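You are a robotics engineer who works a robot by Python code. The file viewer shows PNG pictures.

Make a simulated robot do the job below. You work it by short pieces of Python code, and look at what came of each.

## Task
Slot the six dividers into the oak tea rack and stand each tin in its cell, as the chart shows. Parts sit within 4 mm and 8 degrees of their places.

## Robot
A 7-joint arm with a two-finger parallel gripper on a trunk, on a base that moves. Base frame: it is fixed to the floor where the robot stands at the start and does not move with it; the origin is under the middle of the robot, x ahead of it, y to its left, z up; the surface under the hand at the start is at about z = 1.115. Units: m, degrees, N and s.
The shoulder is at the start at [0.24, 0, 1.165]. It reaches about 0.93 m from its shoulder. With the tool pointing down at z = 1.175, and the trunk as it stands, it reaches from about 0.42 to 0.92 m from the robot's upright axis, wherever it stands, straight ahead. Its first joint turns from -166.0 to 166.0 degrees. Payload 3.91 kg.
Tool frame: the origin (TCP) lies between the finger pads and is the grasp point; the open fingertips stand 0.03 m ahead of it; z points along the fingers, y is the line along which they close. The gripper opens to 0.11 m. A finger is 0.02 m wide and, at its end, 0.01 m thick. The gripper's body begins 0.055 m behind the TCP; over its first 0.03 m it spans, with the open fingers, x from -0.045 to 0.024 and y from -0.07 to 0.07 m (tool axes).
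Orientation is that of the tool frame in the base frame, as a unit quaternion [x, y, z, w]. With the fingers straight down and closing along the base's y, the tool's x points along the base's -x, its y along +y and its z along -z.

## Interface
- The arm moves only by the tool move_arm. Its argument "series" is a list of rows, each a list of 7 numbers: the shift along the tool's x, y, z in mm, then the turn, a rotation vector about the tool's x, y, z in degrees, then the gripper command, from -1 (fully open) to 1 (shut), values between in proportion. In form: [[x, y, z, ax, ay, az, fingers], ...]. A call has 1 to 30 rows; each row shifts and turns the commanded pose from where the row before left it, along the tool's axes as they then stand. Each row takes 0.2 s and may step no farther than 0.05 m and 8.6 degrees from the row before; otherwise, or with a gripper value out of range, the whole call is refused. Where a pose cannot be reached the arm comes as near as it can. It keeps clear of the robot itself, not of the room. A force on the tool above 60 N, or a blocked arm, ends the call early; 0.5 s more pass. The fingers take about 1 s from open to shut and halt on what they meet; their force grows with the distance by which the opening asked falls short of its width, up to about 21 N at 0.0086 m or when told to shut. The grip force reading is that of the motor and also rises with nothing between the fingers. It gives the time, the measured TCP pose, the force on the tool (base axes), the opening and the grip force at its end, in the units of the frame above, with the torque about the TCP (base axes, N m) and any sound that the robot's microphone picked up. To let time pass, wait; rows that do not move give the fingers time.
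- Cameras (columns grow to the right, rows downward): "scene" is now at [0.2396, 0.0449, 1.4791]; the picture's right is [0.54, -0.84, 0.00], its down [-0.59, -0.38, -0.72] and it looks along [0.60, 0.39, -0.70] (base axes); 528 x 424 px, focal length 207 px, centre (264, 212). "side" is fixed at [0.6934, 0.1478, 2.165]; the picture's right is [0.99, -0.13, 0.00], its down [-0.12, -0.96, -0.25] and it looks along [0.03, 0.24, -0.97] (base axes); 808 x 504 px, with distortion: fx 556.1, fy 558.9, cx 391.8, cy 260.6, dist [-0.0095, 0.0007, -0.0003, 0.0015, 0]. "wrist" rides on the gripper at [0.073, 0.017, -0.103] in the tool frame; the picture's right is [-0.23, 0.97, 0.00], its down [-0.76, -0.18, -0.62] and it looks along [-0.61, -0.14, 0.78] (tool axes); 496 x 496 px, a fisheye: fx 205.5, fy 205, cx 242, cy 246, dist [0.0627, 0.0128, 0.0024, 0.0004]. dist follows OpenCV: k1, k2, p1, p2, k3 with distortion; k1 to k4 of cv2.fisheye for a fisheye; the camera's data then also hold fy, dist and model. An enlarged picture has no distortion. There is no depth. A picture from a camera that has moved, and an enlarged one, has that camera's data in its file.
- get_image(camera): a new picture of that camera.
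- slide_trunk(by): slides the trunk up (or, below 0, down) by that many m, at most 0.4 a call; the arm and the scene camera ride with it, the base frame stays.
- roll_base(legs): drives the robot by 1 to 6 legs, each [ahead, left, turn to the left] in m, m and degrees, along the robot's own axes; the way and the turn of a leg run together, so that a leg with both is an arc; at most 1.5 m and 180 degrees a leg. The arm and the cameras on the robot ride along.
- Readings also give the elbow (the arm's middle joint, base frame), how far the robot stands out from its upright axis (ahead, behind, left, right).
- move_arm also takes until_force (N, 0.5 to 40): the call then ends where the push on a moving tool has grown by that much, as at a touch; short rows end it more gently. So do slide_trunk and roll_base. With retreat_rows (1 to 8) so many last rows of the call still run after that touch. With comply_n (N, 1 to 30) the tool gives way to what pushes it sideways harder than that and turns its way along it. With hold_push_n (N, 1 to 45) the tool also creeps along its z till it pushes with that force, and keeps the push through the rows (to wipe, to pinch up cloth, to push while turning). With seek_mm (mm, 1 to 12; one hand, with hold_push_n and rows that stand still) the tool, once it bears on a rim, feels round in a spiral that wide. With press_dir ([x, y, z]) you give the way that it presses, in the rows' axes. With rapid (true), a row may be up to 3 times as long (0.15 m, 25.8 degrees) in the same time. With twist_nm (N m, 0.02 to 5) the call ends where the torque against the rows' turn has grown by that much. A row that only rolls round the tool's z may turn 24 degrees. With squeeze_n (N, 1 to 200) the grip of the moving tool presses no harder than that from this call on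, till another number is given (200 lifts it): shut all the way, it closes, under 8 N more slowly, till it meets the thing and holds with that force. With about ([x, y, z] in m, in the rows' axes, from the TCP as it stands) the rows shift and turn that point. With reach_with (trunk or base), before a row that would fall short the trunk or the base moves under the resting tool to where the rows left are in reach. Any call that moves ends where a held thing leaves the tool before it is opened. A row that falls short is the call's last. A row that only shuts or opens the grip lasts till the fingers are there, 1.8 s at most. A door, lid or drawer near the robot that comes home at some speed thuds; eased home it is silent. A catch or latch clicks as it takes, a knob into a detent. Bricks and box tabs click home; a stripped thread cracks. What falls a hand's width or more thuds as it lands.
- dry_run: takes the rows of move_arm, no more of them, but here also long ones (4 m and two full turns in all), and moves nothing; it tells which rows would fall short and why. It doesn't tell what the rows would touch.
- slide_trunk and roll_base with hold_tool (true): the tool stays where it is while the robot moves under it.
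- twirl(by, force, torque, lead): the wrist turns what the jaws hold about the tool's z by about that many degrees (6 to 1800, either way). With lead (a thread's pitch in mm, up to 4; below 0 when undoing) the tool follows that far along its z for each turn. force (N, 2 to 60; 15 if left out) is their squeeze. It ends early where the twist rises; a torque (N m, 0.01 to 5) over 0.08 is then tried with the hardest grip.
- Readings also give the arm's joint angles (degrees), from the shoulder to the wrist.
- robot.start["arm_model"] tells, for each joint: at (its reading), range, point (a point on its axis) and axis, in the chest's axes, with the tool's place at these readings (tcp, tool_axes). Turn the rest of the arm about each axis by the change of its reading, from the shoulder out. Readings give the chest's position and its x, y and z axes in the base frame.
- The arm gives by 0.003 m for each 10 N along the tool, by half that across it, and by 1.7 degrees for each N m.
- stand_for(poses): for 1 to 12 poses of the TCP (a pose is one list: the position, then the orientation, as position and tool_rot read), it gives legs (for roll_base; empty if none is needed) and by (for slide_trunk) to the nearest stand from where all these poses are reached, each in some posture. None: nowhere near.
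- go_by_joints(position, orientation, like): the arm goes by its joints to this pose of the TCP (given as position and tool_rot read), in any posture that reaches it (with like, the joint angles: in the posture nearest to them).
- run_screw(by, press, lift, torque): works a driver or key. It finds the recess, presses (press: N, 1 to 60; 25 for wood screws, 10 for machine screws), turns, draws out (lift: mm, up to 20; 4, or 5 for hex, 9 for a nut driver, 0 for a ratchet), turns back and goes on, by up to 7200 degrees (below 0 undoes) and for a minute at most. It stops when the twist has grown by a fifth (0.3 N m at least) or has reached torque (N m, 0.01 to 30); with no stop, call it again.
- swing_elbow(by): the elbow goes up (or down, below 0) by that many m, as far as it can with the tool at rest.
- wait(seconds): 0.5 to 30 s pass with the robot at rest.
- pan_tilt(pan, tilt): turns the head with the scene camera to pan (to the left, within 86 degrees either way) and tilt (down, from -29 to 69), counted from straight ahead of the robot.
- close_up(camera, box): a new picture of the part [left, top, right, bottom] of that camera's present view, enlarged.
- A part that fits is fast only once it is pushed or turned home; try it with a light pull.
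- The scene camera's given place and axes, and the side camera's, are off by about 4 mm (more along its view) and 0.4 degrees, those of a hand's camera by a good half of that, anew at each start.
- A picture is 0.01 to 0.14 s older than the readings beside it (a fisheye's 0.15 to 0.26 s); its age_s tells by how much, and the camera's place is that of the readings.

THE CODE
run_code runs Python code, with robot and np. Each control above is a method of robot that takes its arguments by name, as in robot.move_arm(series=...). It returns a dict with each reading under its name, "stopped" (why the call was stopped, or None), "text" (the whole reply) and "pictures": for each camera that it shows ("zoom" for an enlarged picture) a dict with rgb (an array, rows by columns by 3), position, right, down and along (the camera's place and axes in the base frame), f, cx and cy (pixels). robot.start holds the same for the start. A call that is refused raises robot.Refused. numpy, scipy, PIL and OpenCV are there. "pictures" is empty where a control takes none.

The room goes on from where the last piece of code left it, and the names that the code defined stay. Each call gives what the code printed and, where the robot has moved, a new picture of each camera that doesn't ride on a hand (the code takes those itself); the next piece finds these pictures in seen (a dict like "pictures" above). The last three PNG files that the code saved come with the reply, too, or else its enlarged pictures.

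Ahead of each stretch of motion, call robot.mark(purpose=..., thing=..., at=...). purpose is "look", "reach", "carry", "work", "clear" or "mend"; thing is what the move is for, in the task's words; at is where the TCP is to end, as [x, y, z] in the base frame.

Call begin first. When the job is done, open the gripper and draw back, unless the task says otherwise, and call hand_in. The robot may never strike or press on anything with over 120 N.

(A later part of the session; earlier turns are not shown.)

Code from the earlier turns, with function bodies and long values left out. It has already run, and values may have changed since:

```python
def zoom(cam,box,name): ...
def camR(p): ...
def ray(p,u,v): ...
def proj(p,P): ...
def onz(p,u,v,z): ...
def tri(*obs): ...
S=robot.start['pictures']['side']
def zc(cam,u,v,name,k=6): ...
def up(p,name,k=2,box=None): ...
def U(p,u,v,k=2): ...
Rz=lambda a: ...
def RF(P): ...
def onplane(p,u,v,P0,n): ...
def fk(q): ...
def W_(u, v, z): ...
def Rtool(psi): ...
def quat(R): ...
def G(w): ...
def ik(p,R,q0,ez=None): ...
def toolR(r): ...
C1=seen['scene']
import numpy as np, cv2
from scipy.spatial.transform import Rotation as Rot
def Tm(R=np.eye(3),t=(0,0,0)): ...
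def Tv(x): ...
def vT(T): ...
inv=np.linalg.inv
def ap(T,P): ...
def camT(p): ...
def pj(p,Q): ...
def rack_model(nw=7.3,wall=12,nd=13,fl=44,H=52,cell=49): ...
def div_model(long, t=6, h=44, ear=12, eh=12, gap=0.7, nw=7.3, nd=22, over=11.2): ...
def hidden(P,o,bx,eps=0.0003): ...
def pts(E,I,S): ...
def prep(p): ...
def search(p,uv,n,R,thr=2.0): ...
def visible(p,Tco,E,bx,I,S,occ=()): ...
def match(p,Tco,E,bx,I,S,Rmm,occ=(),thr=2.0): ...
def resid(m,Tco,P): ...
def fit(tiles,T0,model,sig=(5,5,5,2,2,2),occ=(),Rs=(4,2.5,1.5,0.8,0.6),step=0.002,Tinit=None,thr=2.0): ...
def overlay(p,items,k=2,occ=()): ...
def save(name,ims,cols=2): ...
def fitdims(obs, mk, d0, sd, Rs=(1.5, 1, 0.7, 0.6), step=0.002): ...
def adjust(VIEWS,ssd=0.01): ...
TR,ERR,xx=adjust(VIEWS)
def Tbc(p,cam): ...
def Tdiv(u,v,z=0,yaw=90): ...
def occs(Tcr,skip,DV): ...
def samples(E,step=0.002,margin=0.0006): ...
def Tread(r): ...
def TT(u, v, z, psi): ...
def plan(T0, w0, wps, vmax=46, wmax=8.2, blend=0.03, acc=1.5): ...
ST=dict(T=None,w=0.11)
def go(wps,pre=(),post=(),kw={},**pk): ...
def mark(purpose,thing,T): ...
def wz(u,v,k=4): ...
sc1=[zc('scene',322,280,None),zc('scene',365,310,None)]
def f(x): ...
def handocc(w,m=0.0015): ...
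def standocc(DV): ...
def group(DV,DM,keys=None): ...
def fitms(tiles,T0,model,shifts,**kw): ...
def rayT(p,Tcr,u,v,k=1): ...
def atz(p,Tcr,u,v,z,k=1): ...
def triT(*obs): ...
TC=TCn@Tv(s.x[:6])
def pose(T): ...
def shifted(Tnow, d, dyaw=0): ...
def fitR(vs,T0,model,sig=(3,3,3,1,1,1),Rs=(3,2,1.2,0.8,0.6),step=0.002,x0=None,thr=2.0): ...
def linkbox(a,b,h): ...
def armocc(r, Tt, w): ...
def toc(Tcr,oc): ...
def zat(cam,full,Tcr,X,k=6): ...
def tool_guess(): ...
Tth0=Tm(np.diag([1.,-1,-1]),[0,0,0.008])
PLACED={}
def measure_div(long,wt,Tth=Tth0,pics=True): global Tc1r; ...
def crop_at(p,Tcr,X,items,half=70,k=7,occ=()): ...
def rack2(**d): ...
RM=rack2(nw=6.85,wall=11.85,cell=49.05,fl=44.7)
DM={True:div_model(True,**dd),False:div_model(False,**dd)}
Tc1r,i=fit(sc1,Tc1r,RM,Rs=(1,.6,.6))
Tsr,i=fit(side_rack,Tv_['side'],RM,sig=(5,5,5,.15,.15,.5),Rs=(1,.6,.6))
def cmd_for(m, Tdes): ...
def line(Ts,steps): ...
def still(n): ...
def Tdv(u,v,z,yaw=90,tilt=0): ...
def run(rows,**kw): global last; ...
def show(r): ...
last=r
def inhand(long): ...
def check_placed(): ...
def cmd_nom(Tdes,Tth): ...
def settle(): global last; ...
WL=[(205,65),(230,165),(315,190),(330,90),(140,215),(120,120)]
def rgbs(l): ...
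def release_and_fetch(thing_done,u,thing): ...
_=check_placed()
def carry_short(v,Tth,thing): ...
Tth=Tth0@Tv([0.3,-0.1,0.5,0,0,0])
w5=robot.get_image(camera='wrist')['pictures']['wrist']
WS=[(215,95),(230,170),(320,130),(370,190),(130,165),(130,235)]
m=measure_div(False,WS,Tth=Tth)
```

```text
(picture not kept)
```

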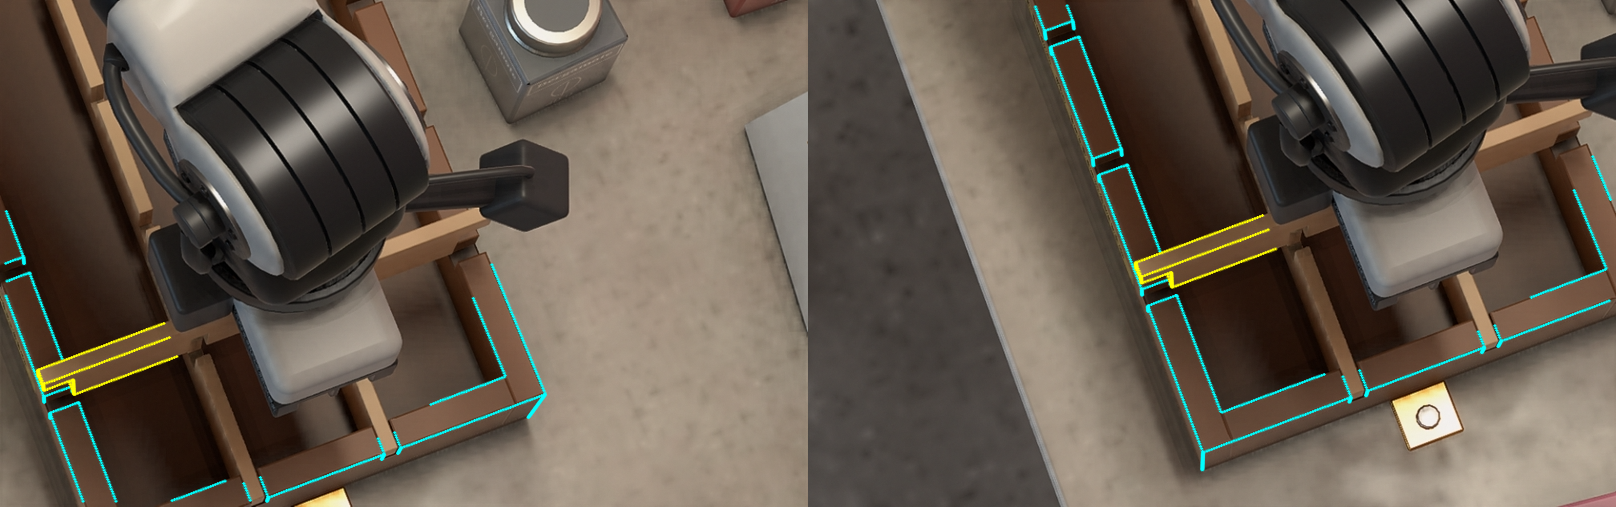

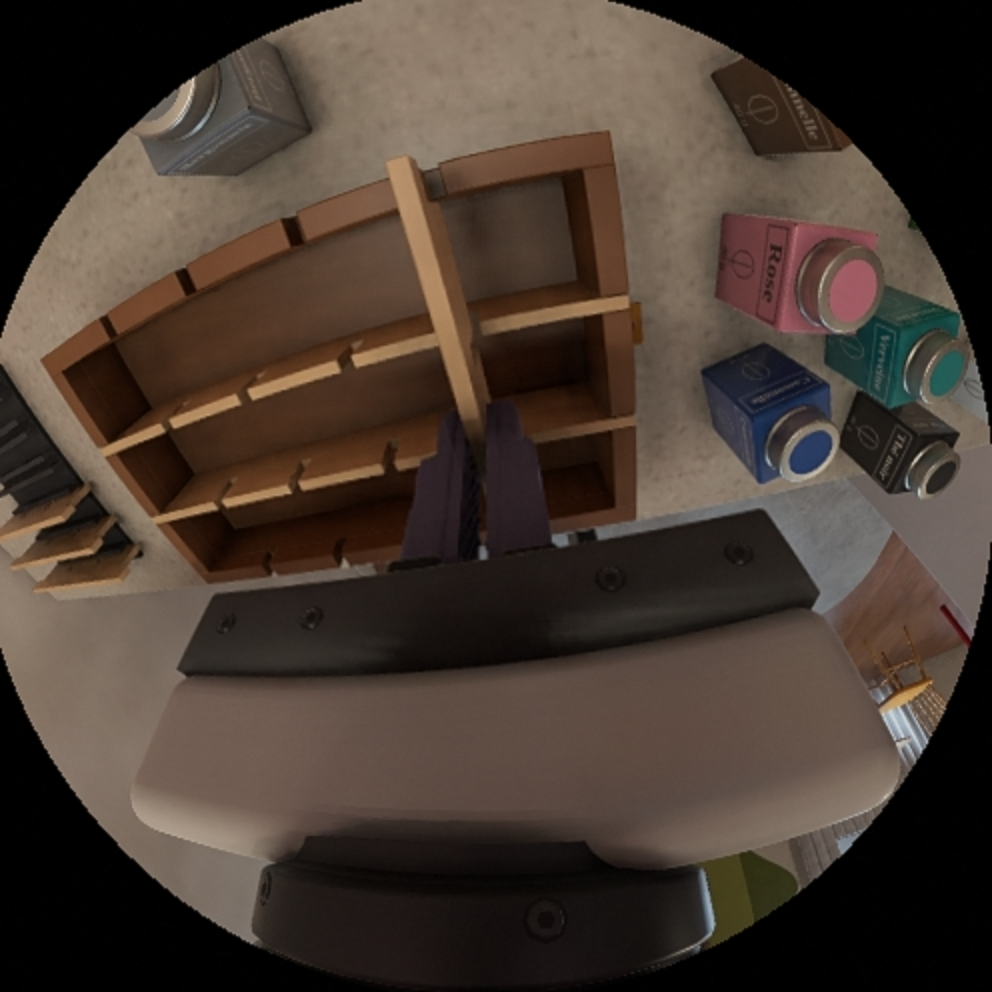

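```python
Csc=camT(sc1[0])
def scene_guess(p):  # rack in the scene camera, following the trunk's reported height
    dz=p['position'][2]-Csc[2,3];return Tc1r@Tm(t=[0,0,-dz])
src2=None
def measure_div(long,wt,Tth=Tth0,pics=True):
    Tt=tool_guess();w=last['opening'];M=DM[long];Td=Tt@Tth
    pl=[(T,DM[k[0]=='L'][1]) for k,T in PLACED.items()]
    wt=[wz(*q) for q in wt];Twr=inv(TC)@inv(Tt);hw=[(inv(TC),handocc(w))]
    Twr,i1=fit(wt,Twr,RM,sig=(4,4,4,.6,.6,.6),occ=hw+toc(Twr,pl+[(Td,M[1])]),Rs=(4,2.5,1.5,1,.6))
    Tt=inv(Twr)@inv(TC);Td=Tt@Tth;arm=armocc(last,Tt,w)
    ends=[1000*ap(Td,np.array([s*(.11 if long else .06),0,-.03])) for s in(1,-1)]
    ct=[zat('scene',C1,Tc1r,X,k=6) for X in ends]+([] if long else [zat('scene',C1,Tc1r,[-20,-70*np.sign(Td[1,3]),0],k=6)]);st=[zat('side',S,Tsr,X) for X in (ends if long else [[0,1000*Td[1,3],0],[0,-90,0]])]
    Tg=scene_guess(ct[0]);Tc,i2=fit(ct,Tg,RM,sig=(1,1,3,.1,.1,.1),occ=toc(Tg,arm+pl+[(Td,M[1])]),Rs=(2.5,1.5,1,.6))
    Ts,i3=fit(st,Tsr,RM,sig=(.3,.3,.3,.03,.03,.03),occ=toc(Tsr,arm+pl+[(Td,M[1])]),Rs=(1.5,1,.6))
    rk=pl+[(np.eye(4),RM[1])]
    vw=[(p,Twr,hw+toc(Twr,rk)) for p in wt];vc=[(p,Tc,toc(Tc,arm+rk)) for p in ct];vs=[(p,Ts,toc(Ts,arm+rk)) for p in st]
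    Td,i4=max((fitR(vw+vc+vs,Td,M,x0=[dx,0,0,0,0,0],Rs=(2,1.2,.8,.6)) for dx in(-1.5,0,1.5)),key=lambda a:a[1]['score'])
    print('rack fits',[(i['n'],round(i['med'],2)) for i in(i1,i2,i3)],'scene',i2['x'][:3],'side',i3['x'][:3])
    print('tool',pose(Tt),'cmd',pose(inv(TR)@ST['T']));print('divider',pose(Td),i4['n'],round(i4['med'],2),'in hand',np.round(vT(inv(Tth0)@inv(Tt)@Td),2))
    for n,v in(('wrist',vw),('scene+side',vc+vs)):
        T,i=fitR(v,Td,M,sig=(1,1,1,.5,.3,.3),Rs=(.8,.6));print('  ',n,pose(T),i['n'],round(i['med'],2))
    if pics: save('a',[overlay(p,[(Twr,RM),(Twr@Td,M)],1,hw) for p in wt[:2]]+[overlay(ct[1],[(Tc,RM),(Tc@Td,M)],1,toc(Tc,arm))],3)
    else: save('a',rgbs(wt[:2]+ct[1:2]),3)
    return dict(Tt=Tt,Td=Td,Twr=Twr,wt=wt,sd=i1['sd'],Tc=Tc,Ts=Ts,ct=ct,st=st,Tcmd=ST['T'].copy())
WS=[(215,95),(230,170),(290,130),(295,210),(140,150),(110,225)]
def Tkeep(m,u,v,z,yaw,ft=0.5):
    # wanted pose, keeping a share of the present small tilt
    p=pose(m['Td']);R=Rot.from_rotvec([-p[5]*ft,p[4]*ft,0],degrees=True).as_matrix();T=Tdiv(u,v,z,yaw);T[:3,:3]=R@T[:3,:3];return T
r=run(line([cmd_for(m,Tkeep(m,-.2,-82.6,z,0)) for z in(48.5,46,25)],[1,1,5]),until_force=4)
settle()
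m1=m;m=measure_div(False,WS,Tth=inv(m['Tt'])@m['Td'])
```

```text
t 45.3 tcp [  0.26 -84.43  28.94  -0.05   0.23  -0.03] F [-0.1, 0.1, -0.2] tq [-0.01, 0.05, 0.03] open 0.0054 grip 20.4 q [-51.8, 84.2, 96.9, 126.6, -81.1, -87.7, 104.7] 
t 45.8 tcp [  0.29 -84.33  29.04  -0.05   0.23  -0.03] F [0.1, -0.1, -0.3] tq [0.01, 0.04, 0.0] open 0.0054 grip 20.7 q [-51.8, 84.2, 96.9, 126.6, -81.1, -87.8, 104.7] 
    ['mean force: [-0.18, -0.28, -0.51]']
rack fits [(714, 0.04), (504, 0.07), (895, 0.08)] scene [ 0.0496 -0.0165 -0.0023] side [-0.1011 -0.2528  0.8359]
tool [ -0.02 -82.61  30.14   0.04   0.09  -0.02] cmd [  0.7  -83.23  29.5   -0.07  -0.14   0.02]
divider [  0.08 -82.63  22.64   0.07  -0.32   0.16] 627 0.08 in hand [ 0.09 -0.02  0.49 -0.14 -0.23  0.03]
   wrist [  0.13 -82.45  21.39   0.04  -0.44   0.26] 263 0.03
   scene+side [ -0.05 -82.55  23.22   0.08  -0.46   0.3 ] 364 0.14
at 46 s; pictures: scene, side, a.png
```

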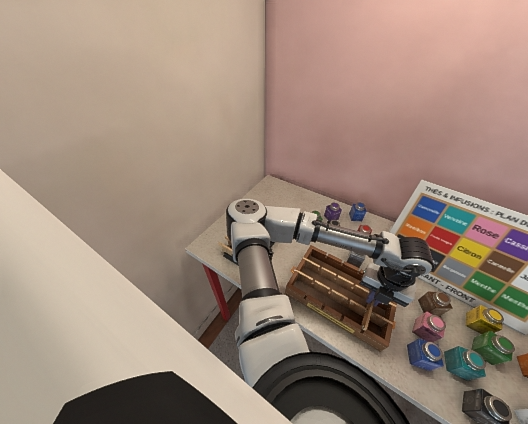

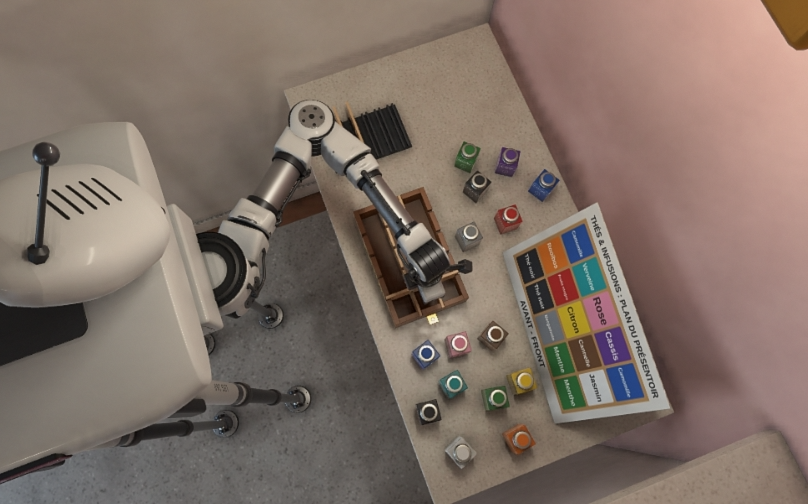

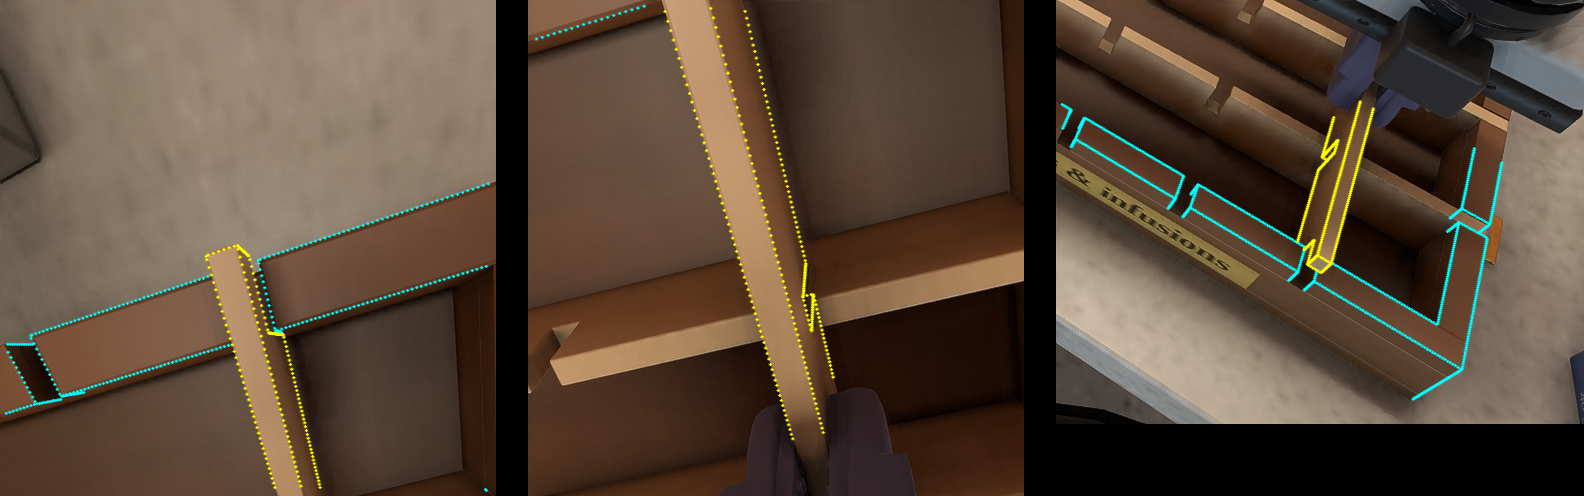

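```python
z=1000*m['Td'][2,3]
r=run(line([cmd_for(m,Tkeep(m,-.37,-82.6,z,0.03,.8)),cmd_for(m,Tkeep(m,-.37,-82.6,z-3,0.03,.8)),cmd_for(m,Tkeep(m,-.37,-82.55,-3,0.03,.8))],[1,1,5]),until_force=6)
m1=m;m=measure_div(False,WS,Tth=inv(m['Tt'])@m['Td'],pics=False)
```

```text
t 48.1 tcp [  0.97 -84.9    7.24   0.07  -0.13  -0.1 ] F [-0.3, 0.3, -0.9] tq [0.02, 0.01, 0.03] open 0.0054 grip 20.7 q [-51.6, 82.6, 99.6, 125.6, -78.4, -86.6, 105.1] STOP: stopped in row 7: the force on the tool changed by as much as was asked; th
rack fits [(568, 0.04), (552, 0.1), (809, 0.09)] scene [ 0.335  -0.1229 -0.4651] side [-0.0812 -0.1653  0.1661]
tool [  0.28 -82.82   7.9    0.02  -0.26   0.04] cmd [  0.17 -83.15   7.25  -0.12  -0.2    0.05]
divider [  0.3  -82.85   0.37   0.01   0.23  -0.16] 448 0.09 in hand [ 0.06 -0.04  0.47  0.12 -0.03 -0.  ]
   wrist [  0.36 -82.71  -0.52  -0.01   0.12  -0.06] 197 0.03
   scene+side [  0.28 -82.85   0.71   0.01   0.1   -0.1 ] 257 0.08
at 48 s; pictures: scene, side, a.png
```

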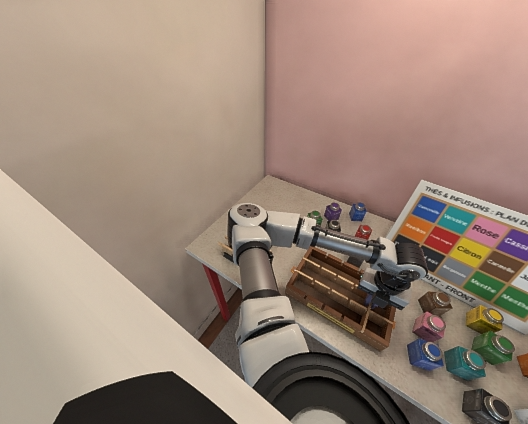

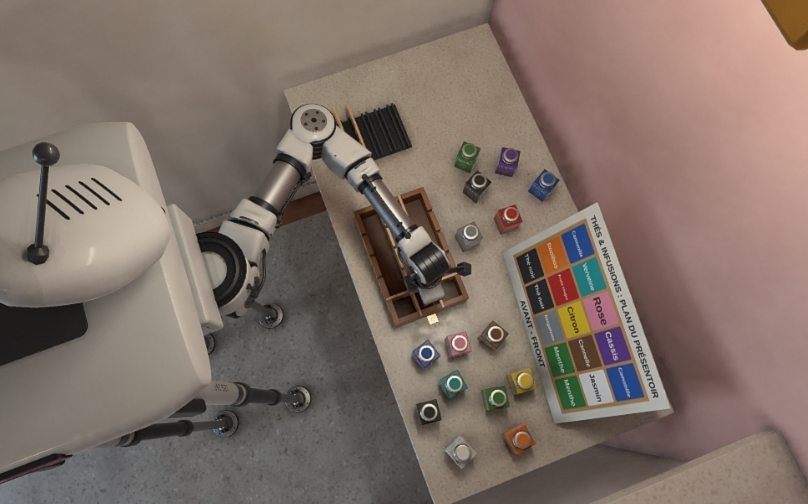

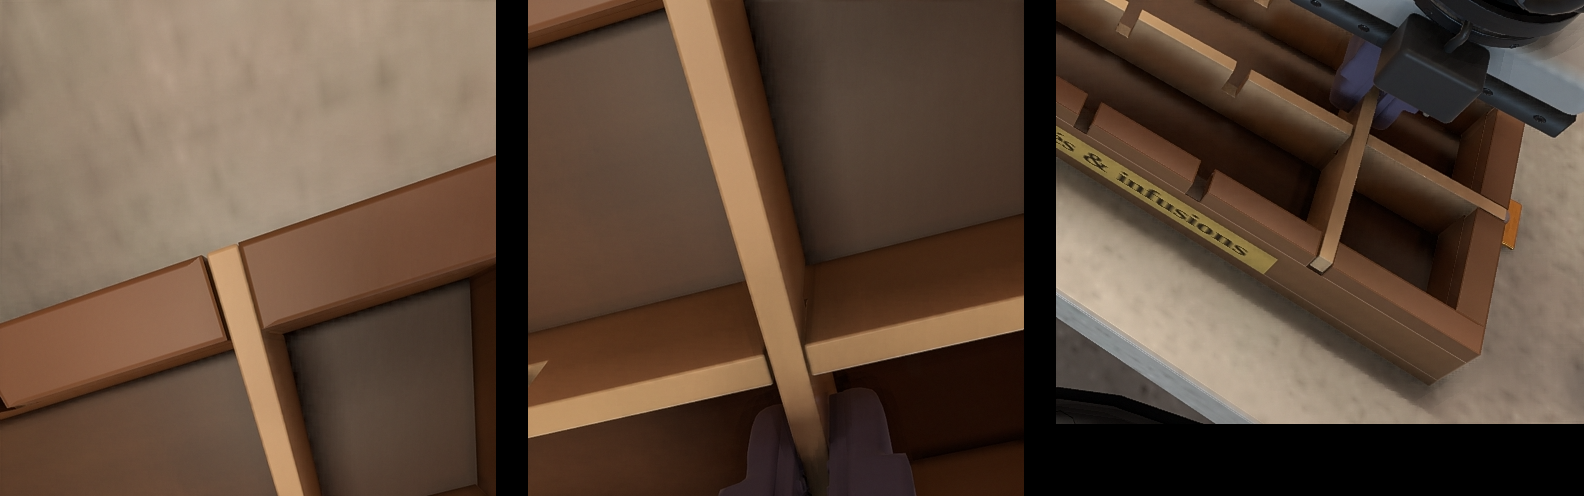

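```python
PLACED['S4']=Tdiv(.3,-82.8,0,0)
r=release_and_fetch('short divider',-6.5,'second short divider')
assert 0.004<r['opening']<0.007
def check_placed():
    ct=[zc('scene',322,280,None),zc('scene',365,310,None)];st=[zc('side',400,222,None),zc('side',422,292,None)]
    arm=armocc(last,tool_guess(),last['opening']);out={};pl=[(T,DM[j[0]=='L'][1]) for j,T in PLACED.items()];Tg=scene_guess(ct[0])
    Tc,i2=fit(ct,Tg,RM,sig=(2,2,3,.1,.1,.1),occ=toc(Tg,arm+pl),Rs=(2.5,1.5,1,.6));Ts,i3=fit(st,Tsr,RM,sig=(.3,.3,.3,.03,.03,.03),occ=toc(Tsr,arm+pl),Rs=(1.5,1,.6))
    for k,T0 in PLACED.items():
        rk=[(T,DM[j[0]=='L'][1]) for j,T in PLACED.items() if j!=k]+[(np.eye(4),RM[1])]
        T,i=fitR([(p,Tc,toc(Tc,arm+rk)) for p in ct]+[(p,Ts,toc(Ts,arm+rk)) for p in st],T0,DM[k[0]=='L'],sig=(1,1,1,.5,.3,.3),Rs=(1,.8,.6));out[k]=T;print(k,pose(T),i['n'],round(i['med'],2))
    PLACED.update(out);return ct,st
_=check_placed()
OFF=np.array([0.9,-0.7,-1.2]);Tth=Tth0@Tv([0.1,-0.05,0.5,0,0,0])
carry_short(-27.65,Tth,'second short divider')
m=measure_div(False,WS,Tth=Tth)
```

```text
t 48.9 tcp [  0.95 -85.     8.54   0.07  -0.13  -0.1 ] F [-0.5, 0.1, 0.2] tq [-0.02, 0.01, 0.02] open 0.0241 grip 0.1 q [-51.6, 82.6, 99.4, 125.6, -78.6, -86.7, 105.1] 
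    ['mean force: [-0.34, -0.01, -0.26]']
t 53.2 tcp [ -6.39 343.91   4.44  90.25   0.     0.  ] F [-1.6, -0.7, 0.0] tq [-0.05, 0.04, -0.05] open 0.0051 grip 21.2 q [-94.3, 82.0, 95.7, 100.7, -81.0, -86.0, 82.9] 
L2 [27.37 -0.33 -0.1  90.09 -0.01  0.03] 1318 0.09
L1 [-27.59  -0.17  -0.12  90.08   0.02   0.03] 1324 0.07
S4 [  0.28 -82.9   -0.33   0.06   0.01  -0.04] 367 0.05
t 57.0 tcp [  0.99 -31.2   56.54   0.18   0.14   0.21] F [0.4, 0.2, -0.3] tq [0.0, 0.01, 0.02] open 0.005 grip 20.7 q [-60.3, 86.1, 93.3, 128.2, -84.8, -90.0, 111.8] 
t 57.5 tcp [  1.03 -31.    56.74   0.18   0.14   0.21] F [-0.2, 0.3, -1.0] tq [0.01, 0.01, -0.01] open 0.005 grip 20.5 q [-60.3, 86.1, 93.3, 128.3, -84.8, -90.0, 111.8] 
    ['mean force: [-0.61, 0.01, 0.07]']
rack fits [(942, 0.05), (696, 0.1), (1116, 0.08)] scene [-0.1524 -0.061   0.0686] side [-0.0647  0.3063 -0.6562]
tool [  0.83 -28.66  57.83   0.22  -0.13   0.27] cmd [  0.62 -28.3   55.8    0.    -0.     0.  ]
divider [  1.39 -28.62  48.44   0.28   0.03  -0.19] 857 0.07 in hand [ 0.58 -0.   -1.38 -0.08 -0.1   0.06]
   wrist [  1.34 -28.56  48.36   0.26   0.06  -0.08] 301 0.04
   scene+side [  1.48 -28.57  48.68   0.37  -0.14  -0.3 ] 556 0.08
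at 58 s; pictures: scene, side, a.png
```

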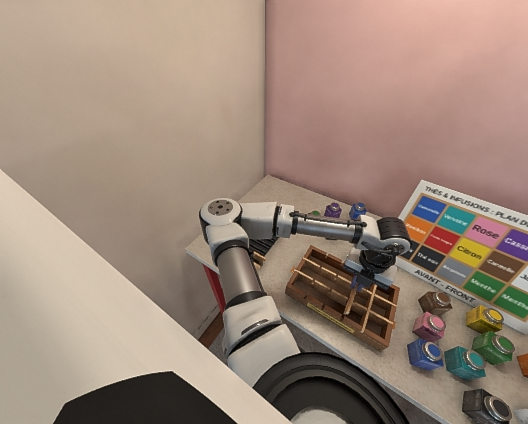

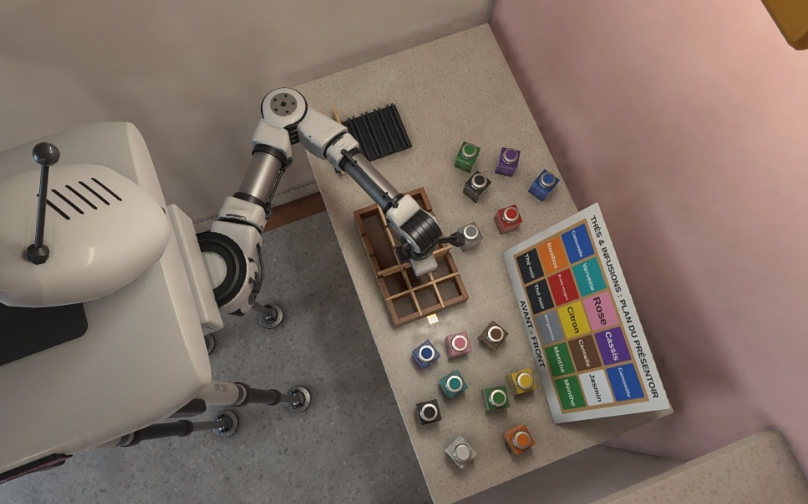

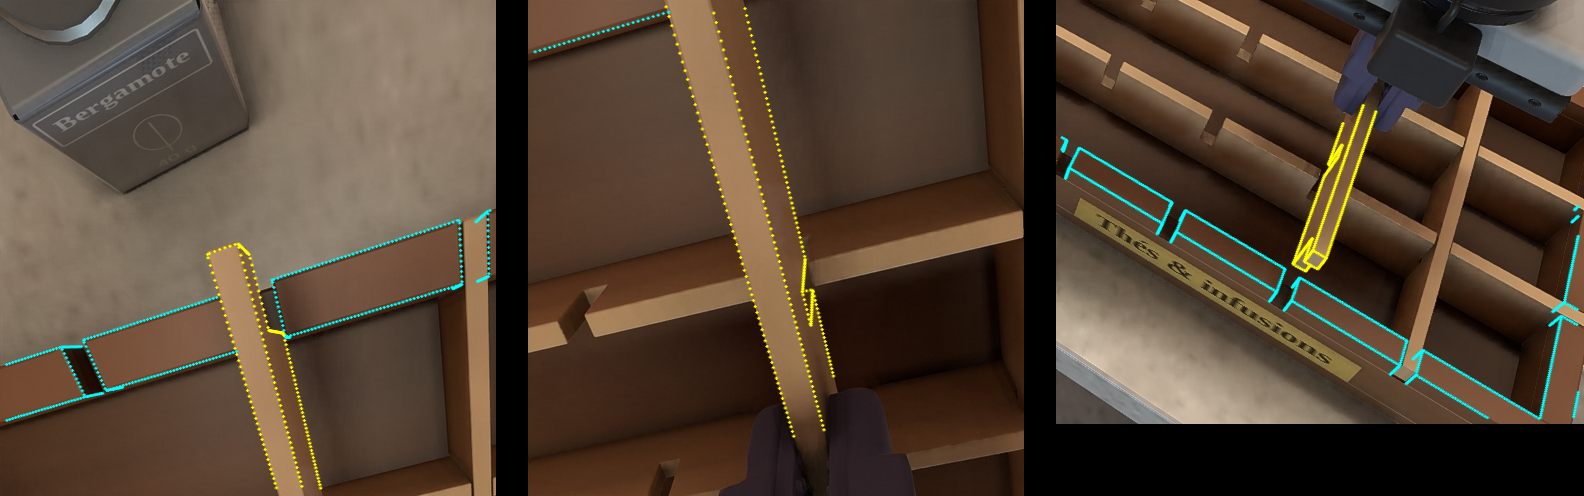

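```python
def insert_short(m,v):
    z=1000*m['Td'][2,3]
    r=run(line([cmd_for(m,Tkeep(m,-.35,v,zz,0)) for zz in(max(z-2,47),45.5,25.5)],[1,1,5]),until_force=4)
    settle();stop=r['stopped']
    m=measure_div(False,WS,Tth=inv(m['Tt'])@m['Td'],pics=False)
    if stop: return m,False
    return home_short(m,v)
def home_short(m,v):
    z=1000*m['Td'][2,3]
    r=run(line([cmd_for(m,Tkeep(m,-.25,v,max(z-1,min(z,23.5)),0.03,.8)),cmd_for(m,Tkeep(m,-.25,v,19,0.03,.8)),cmd_for(m,Tkeep(m,-.25,v+.05,-3,0.03,.8))],[1,1,5]),until_force=6)
    m=measure_div(False,WS,Tth=inv(m['Tt'])@m['Td'],pics=False)
    return m,m['Td'][2,3]<0.0015
m,ok=insert_short(m,-27.62);print(ok)
```

```text
t 59.3 tcp [ -0.46 -28.6   33.24  -0.17   0.11  -0.01] F [1.0, -0.5, 0.1] tq [-0.01, 0.03, 0.01] open 0.005 grip 21.0 q [-60.9, 84.3, 96.4, 128.2, -81.4, -88.4, 112.4] 
t 59.8 tcp [ -0.48 -28.7   33.44  -0.17   0.21  -0.14] F [-0.5, -0.5, -0.1] tq [-0.01, 0.04, -0.01] open 0.005 grip 21.0 q [-60.9, 84.3, 96.4, 128.2, -81.4, -88.4, 112.4] 
    ['mean force: [-0.11, 0.03, -0.64]']
rack fits [(636, 0.03), (760, 0.09), (1083, 0.08)] scene [-0.1127 -0.0447  0.0304] side [-0.0696  0.297  -0.6254]
tool [ -0.76 -27.52  34.64  -0.06  -0.03   0.03] cmd [ -1.06 -27.38  32.85  -0.28   0.02  -0.09]
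divider [ -0.24 -27.59  25.5    0.02  -0.23   0.02] 756 0.06 in hand [ 0.53 -0.07 -1.14 -0.06 -0.27  0.08]
   wrist [ -0.25 -27.41  24.67  -0.06  -0.4    0.17] 274 0.03
   scene+side [ -0.25 -27.69  25.56  -0.03  -0.26  -0.08] 479 0.08
t 62.2 tcp [ -1.1  -29.17   7.14  -0.17   0.21  -0.14] F [0.2, -0.1, -1.1] tq [0.01, -0.01, 0.02] open 0.005 grip 21.0 q [-60.7, 83.1, 100.0, 127.4, -78.3, -86.2, 112.5] STOP: stopped in row 7: the force on the tool changed by as much as was asked; th
rack fits [(476, 0.03), (766, 0.09), (1093, 0.09)] scene [ 0.1889 -0.019  -0.3208] side [-0.09   0.293 -0.4  ]
tool [ -0.6  -27.71   9.17  -0.07  -0.04   0.01] cmd [ -1.04 -27.43   7.14  -0.27  -0.03  -0.09]
divider [ -0.02 -27.88   0.72  -0.01  -0.44  -0.07] 514 0.09 in hand [ 0.59 -0.18 -0.46  0.06 -0.48  0.06]
   wrist [  0.24 -27.69  -0.18  -0.04  -0.19   0.08] 196 0.04
   scene+side [ -0.16 -27.86   0.79   0.02  -0.41  -0.09] 321 0.06
True
at 62 s; pictures: scene, side, a.png
```

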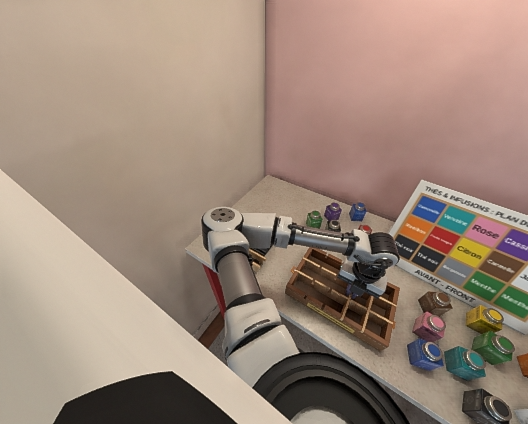

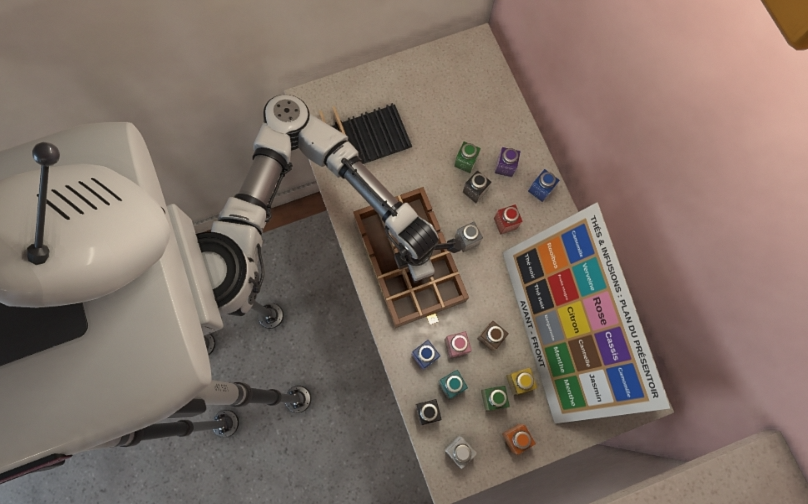

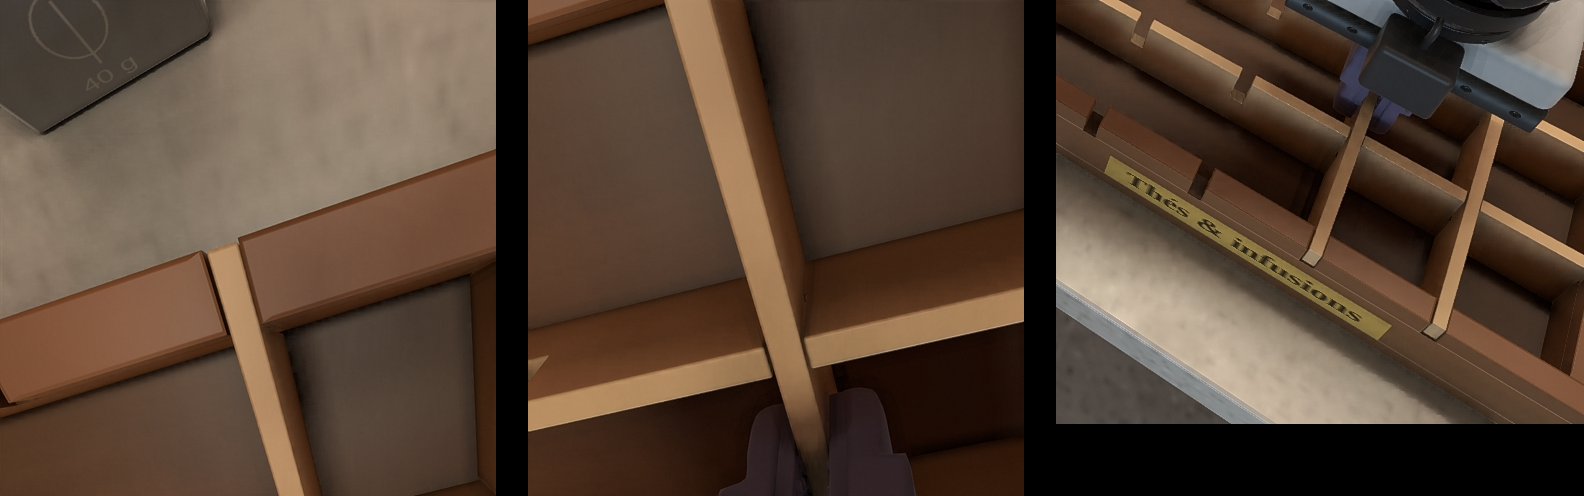

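```python
PLACED['S3']=Tdiv(0,-27.8,0,0)
r=release_and_fetch('second short divider',-42.9,'third short divider')
assert 0.004<r['opening']<0.007
_=check_placed()
OFF=np.array([0.1,0.0,-1.5]);Tth=Tth0@Tv([0.3,-0.05,-0.5,0,0,0])
carry_short(27.4,Tth,'third short divider')
m=measure_div(False,WS,Tth=Tth)
```

```text
t 62.9 tcp [  0.24 -30.     8.64  -0.17   0.21  -0.14] F [-0.5, -0.3, 0.9] tq [-0.01, 0.02, 0.01] open 0.0241 grip 0.0 q [-60.7, 83.2, 99.8, 127.4, -78.5, -86.3, 112.5] 
    ['mean force: [-0.05, -0.09, 0.09]']
t 67.2 tcp [-43.37 344.33   4.94  90.09  -0.11  -0.23] F [0.5, 0.5, -0.1] tq [0.02, -0.03, -0.06] open 0.0048 grip 20.7 q [-100.2, 82.5, 96.7, 106.1, -81.2, -85.7, 83.2] 
L2 [27.4  -0.39 -0.12 90.11 -0.03  0.  ] 1171 0.08
L1 [-27.55  -0.25  -0.18  90.1   -0.01  -0.  ] 1205 0.06
S4 [  0.3  -82.95  -0.39   0.08   0.03  -0.09] 385 0.06
S3 [ -0.16 -27.96  -0.23   0.03   0.08  -0.25] 582 0.07
t 71.0 tcp [ 0.17 24.65 59.74  0.41 -0.01 -0.11] F [-0.4, -0.1, 0.3] tq [-0.01, -0.02, -0.01] open 0.0047 grip 20.5 q [-69.0, 86.6, 93.2, 128.4, -85.4, -89.7, 120.1] 
t 71.5 tcp [ 0.19 24.75 59.64 -0.05 -0.11  0.01] F [-0.7, -0.6, -1.2] tq [-0.01, -0.03, -0.01] open 0.0047 grip 20.9 q [-69.0, 86.6, 93.2, 128.4, -85.4, -89.7, 120.6] 
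    ['mean force: [0.21, 0.29, 0.04]']
rack fits [(727, 0.05), (1034, 0.13), (1127, 0.1)] scene [ 0.0266  0.012  -0.1302] side [-0.0584  0.2577 -0.1391]
tool [-0.39 27.86 59.46 -0.06 -0.23 -0.21] cmd [-0.39 27.45 56.51  0.    0.   -0.  ]
divider [ 0.09 27.23 49.41  0.49 -0.09  0.04] 911 0.16 in hand [ 0.51 -0.59 -2.05  0.17 -0.32  0.56]
   wrist [ 0.24 27.78 49.16  0.1   0.34  0.39] 303 0.03
   scene+side [-0.02 26.64 49.45  0.13 -0.11 -0.27] 614 0.13
at 72 s; pictures: scene, side, a.png
```

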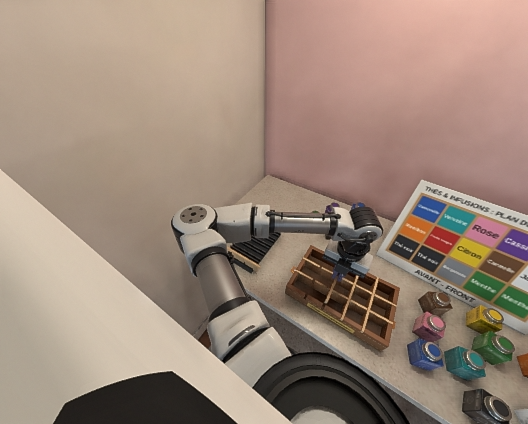

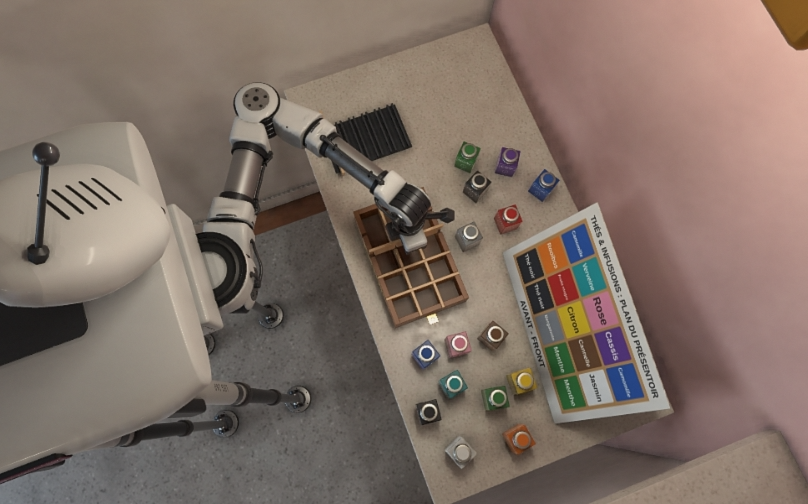

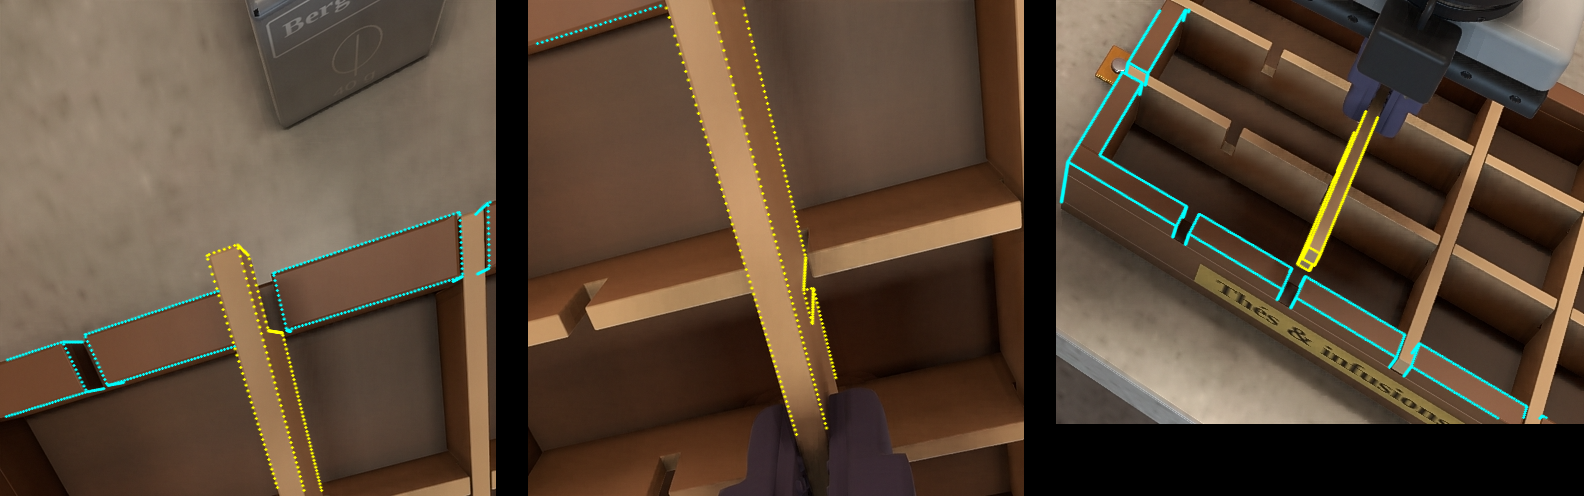

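```python
settle()
m=measure_div(False,WS,Tth=Tth0@Tv([0.5,-0.05,-2,0,0,0]))
```

```text
t 72.0 tcp [ 0.19 24.75 59.64  0.07 -0.11  0.01] F [-0.2, -0.2, -0.2] tq [0.0, 0.01, 0.01] open 0.0047 grip 20.8 q [-69.0, 86.6, 93.2, 128.4, -85.4, -89.7, 120.6] 
    ['mean force: [0.02, 0.09, 0.33]']
rack fits [(706, 0.05), (1048, 0.13), (1128, 0.1)] scene [ 0.0085  0.0267 -0.0929] side [-0.0605  0.2549 -0.1292]
tool [-0.4  27.88 59.49 -0.02 -0.23 -0.22] cmd [-0.39 27.45 56.51  0.    0.   -0.  ]
divider [ 0.12 27.28 49.33  0.54 -0.04  0.08] 912 0.16 in hand [ 0.55 -0.56 -2.16  0.14 -0.27  0.56]
   wrist [ 0.23 27.8  49.19  0.15  0.33  0.4 ] 303 0.03
   scene+side [ 0.01 26.66 49.44  0.17 -0.08 -0.26] 618 0.13
at 72 s; pictures: scene, side, a.png
```

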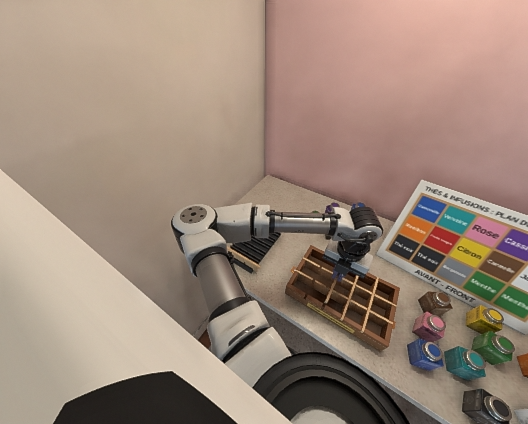

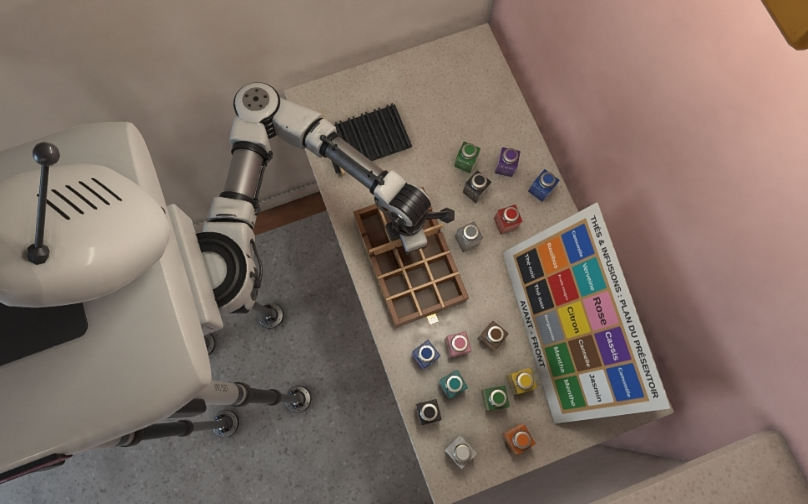

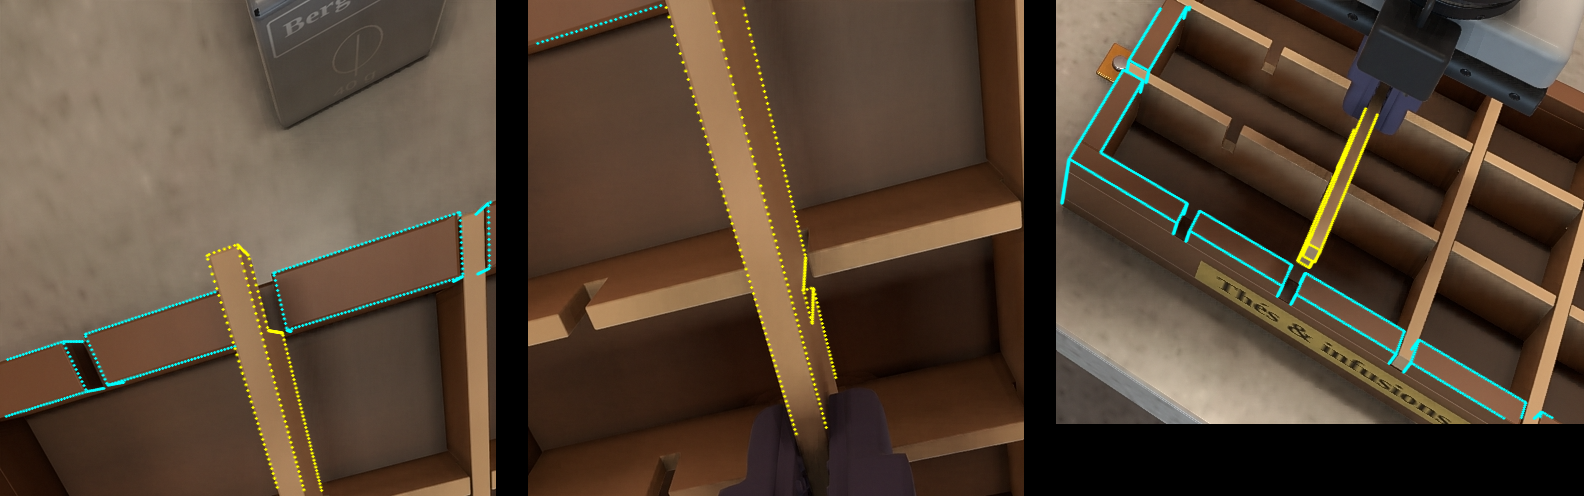

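```python
pl=[(T,DM[k[0]=='L'][1]) for k,T in PLACED.items()];hw=[(inv(TC),handocc(.005))]
oc=hw+toc(m['Twr'],pl+[(m['Td'],DM[False][1])])
for sh in ([0,0],[0,1.2],[0,-1.2],[1,0],[0,2]):
    T,i=fitms(m['wt'],m['Twr']@Tv(sh+[0,0,0,0]),RM,[[0]*6],sig=(4,4,4,.6,.6,.6),occ=oc,Rs=(1,.6,.6));print(sh,pose(inv(T)@inv(TC)),i['score'],i['n'],i['med'],i['sd'])
save('a',[overlay(p,[(m['Twr'],RM)],2,oc) for p in (m['wt'][0],m['wt'][2],m['wt'][4],m['wt'][5])])
```

```text
[0, 0] [-0.4  27.88 59.49 -0.02 -0.23 -0.22] 639 744 0.05371343741769968 [0.011  0.0312 0.0381 0.0248 0.027  0.0075]
[0, 1.2] [-0.4  26.68 59.49 -0.02 -0.23 -0.22] 529 638 0.10529038328127316 [0.013  0.0377 0.0555 0.0442 0.0569 0.0074]
[0, -1.2] [-0.4  29.08 59.49 -0.02 -0.23 -0.22] 367 462 0.06771776345102375 [0.0193 0.103  0.0793 0.0497 0.0868 0.009 ]
[1, 0] [-1.4  27.88 59.49 -0.02 -0.23 -0.22] 325 529 0.1325489527879076 [0.0361 0.0376 0.0823 0.0456 0.0305 0.0151]
[0, 2] [-0.4  25.88 59.49 -0.02 -0.23 -0.22] 397 530 0.07800115755429488 [0.0173 0.0886 0.0736 0.0491 0.0801 0.0087]
at 72 s; pictures: a.png
```

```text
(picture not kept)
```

```python
import scipy.optimize as so
def least_squares(f,x0,**kw):
    x0=np.array(x0,float);s=so.least_squares(lambda y:f(x0+y),np.zeros(len(x0)),**kw);s.x=s.x+x0;return s
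def full_model():
    E,b=RM;mid=E.mean(1)*1000;keep=np.ones(len(E),bool);L=np.linalg.norm(E[:,0]-E[:,1],axis=1)*1000;Es=[];Bs=[b]
    for k,T in PLACED.items():
        ax=0 if k[0]=='L' else 1;keep&=~((np.abs(mid[:,ax]-1000*T[ax,3])<4.5)&(L<14))
        Ed,bd=DM[k[0]=='L'];top=(np.abs(Ed[:,:,2]).max(1)<1e-6)&(np.abs(Ed[:,0,0]-Ed[:,1,0])>0.02);Es.append(ap(T,Ed[top]))
        Bs.append(np.sort(ap(T,bd.transpose(0,2,1)),axis=1).transpose(0,2,1))
    return np.concatenate([E[keep]]+Es),np.concatenate(Bs)
def fit_multi(tiles,T0,model,occ,shifts=((0,0),(1.5,0),(-1.5,0),(0,1.5),(0,-1.5)),sig=(4,4,4,.6,.6,.6),first=(4,2.5,1.5)):
    T,i=fit(tiles,T0,model,sig=sig,occ=occ,Rs=first) if first else (T0,None)
    return fitms(tiles,T,model,[list(s)+[0,0,0,0] for s in shifts],sig=sig,occ=occ,Rs=(1.2,.8,.6))
FM=full_model();oc=hw+toc(m['Twr'],[(m['Td'],DM[False][1])])
for sh in ([0,0],[0,1.2],[0,-1.2],[1,0]):
    T,i=fitms(m['wt'],m['Twr']@Tv(sh+[0,0,0,0]),FM,[[0]*6],sig=(4,4,4,.6,.6,.6),occ=oc,Rs=(1.2,.8,.6));print(sh,pose(inv(T)@inv(TC)),i['score'],i['n'],i['med'])
def measure_div(long,wt,Tth=Tth0,pics=True):
    Tt=tool_guess();w=last['opening'];M=DM[long];Td=Tt@Tth;FM=full_model()
    wt=[wz(*q) for q in wt];Twr=inv(TC)@inv(Tt);hw=[(inv(TC),handocc(w))]
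    Twr,i1=fit_multi(wt,Twr,FM,hw+toc(Twr,[(Td,M[1])]))
    Tt=inv(Twr)@inv(TC);Td=Tt@Tth;arm=armocc(last,Tt,w)
    ends=[1000*ap(Td,np.array([s*(.11 if long else .06),0,-.03])) for s in(1,-1)]
    ct=[zat('scene',C1,Tc1r,X,k=6) for X in ends]+([] if long else [zat('scene',C1,Tc1r,[-20,-70*np.sign(Td[1,3]),0],k=6)]);st=[zat('side',S,Tsr,X) for X in (ends if long else [[0,1000*Td[1,3],0],[0,-90,0]])]
    Tg=scene_guess(ct[0]);Tc,i2=fit(ct,Tg,FM,sig=(1,1,3,.1,.1,.1),occ=toc(Tg,arm+[(Td,M[1])]),Rs=(2.5,1.5,1,.6))
    Ts,i3=fit(st,Tsr,FM,sig=(.3,.3,.3,.03,.03,.03),occ=toc(Tsr,arm+[(Td,M[1])]),Rs=(1.5,1,.6))
    rk=[(np.eye(4),FM[1])]
    vw=[(p,Twr,hw+toc(Twr,rk)) for p in wt];vc=[(p,Tc,toc(Tc,arm+rk)) for p in ct];vs=[(p,Ts,toc(Ts,arm+rk)) for p in st]
    Td,i4=max((fitR(vw+vc+vs,Td,M,x0=[dx,0,0,0,0,0],Rs=(2,1.2,.8,.6)) for dx in(-1.5,0,1.5)),key=lambda a:a[1]['score'])
    print('rack fits',[(i['n'],round(i['med'],2)) for i in(i1,i2,i3)],'scene',i2['x'][:3],'side',i3['x'][:3])
    print('tool',pose(Tt),'cmd',pose(inv(TR)@ST['T']));print('divider',pose(Td),i4['n'],round(i4['med'],2),'in hand',np.round(vT(inv(Tth0)@inv(Tt)@Td),2))
    for n,v in(('wrist',vw),('scene+side',vc+vs)):
        T,i=fitR(v,Td,M,sig=(1,1,1,.5,.3,.3),Rs=(.8,.6));print('  ',n,pose(T),i['n'],round(i['med'],2))
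    if pics: save('a',[overlay(p,[(Twr,FM),(Twr@Td,M)],1,hw) for p in wt[:2]]+[overlay(ct[1],[(Tc,FM),(Tc@Td,M)],1,toc(Tc,arm))],3)
    else: save('a',rgbs(wt[:2]+ct[1:2]),3)
    return dict(Tt=Tt,Td=Td,Twr=Twr,wt=wt,sd=i1['sd'],Tc=Tc,Ts=Ts,ct=ct,st=st,Tcmd=ST['T'].copy())
import time;t0=time.time()
m=measure_div(False,WS,Tth=Tth0@Tv([0.5,-0.05,-2,0,0,0]));print(time.time()-t0)
```

```text
[0, 0] [-0.46 26.75 59.95  0.02 -0.21  0.06] 1158 1177 0.037378022785727626
[0, 1.2] [-0.46 26.75 59.95  0.02 -0.21  0.06] 1158 1174 0.03704532607279733
[0, -1.2] [-0.46 26.75 59.95  0.02 -0.21  0.06] 1157 1176 0.03772526302074804
[1, 0] [-0.46 26.75 59.95  0.02 -0.21  0.06] 1158 1174 0.037122394392279434
rack fits [(1175, 0.04), (1761, 0.06), (1261, 0.07)] scene [ 0.066   0.0069 -0.0632] side [-0.0853  0.2063 -0.0421]
tool [-0.46 26.75 59.95  0.02 -0.21  0.06] cmd [-0.39 27.45 56.51  0.    0.   -0.  ]
divider [-0.05 26.72 49.47  0.11 -0.13 -0.01] 922 0.1 in hand [ 0.45 -0.04 -2.49 -0.05 -0.34  0.09]
   wrist [ 0.16 26.73 49.62  0.18  0.31  0.13] 303 0.03
   scene+side [-0.   26.69 49.41  0.16 -0.14 -0.24] 612 0.13
20.949209213256836
at 72 s; pictures: a.png
```

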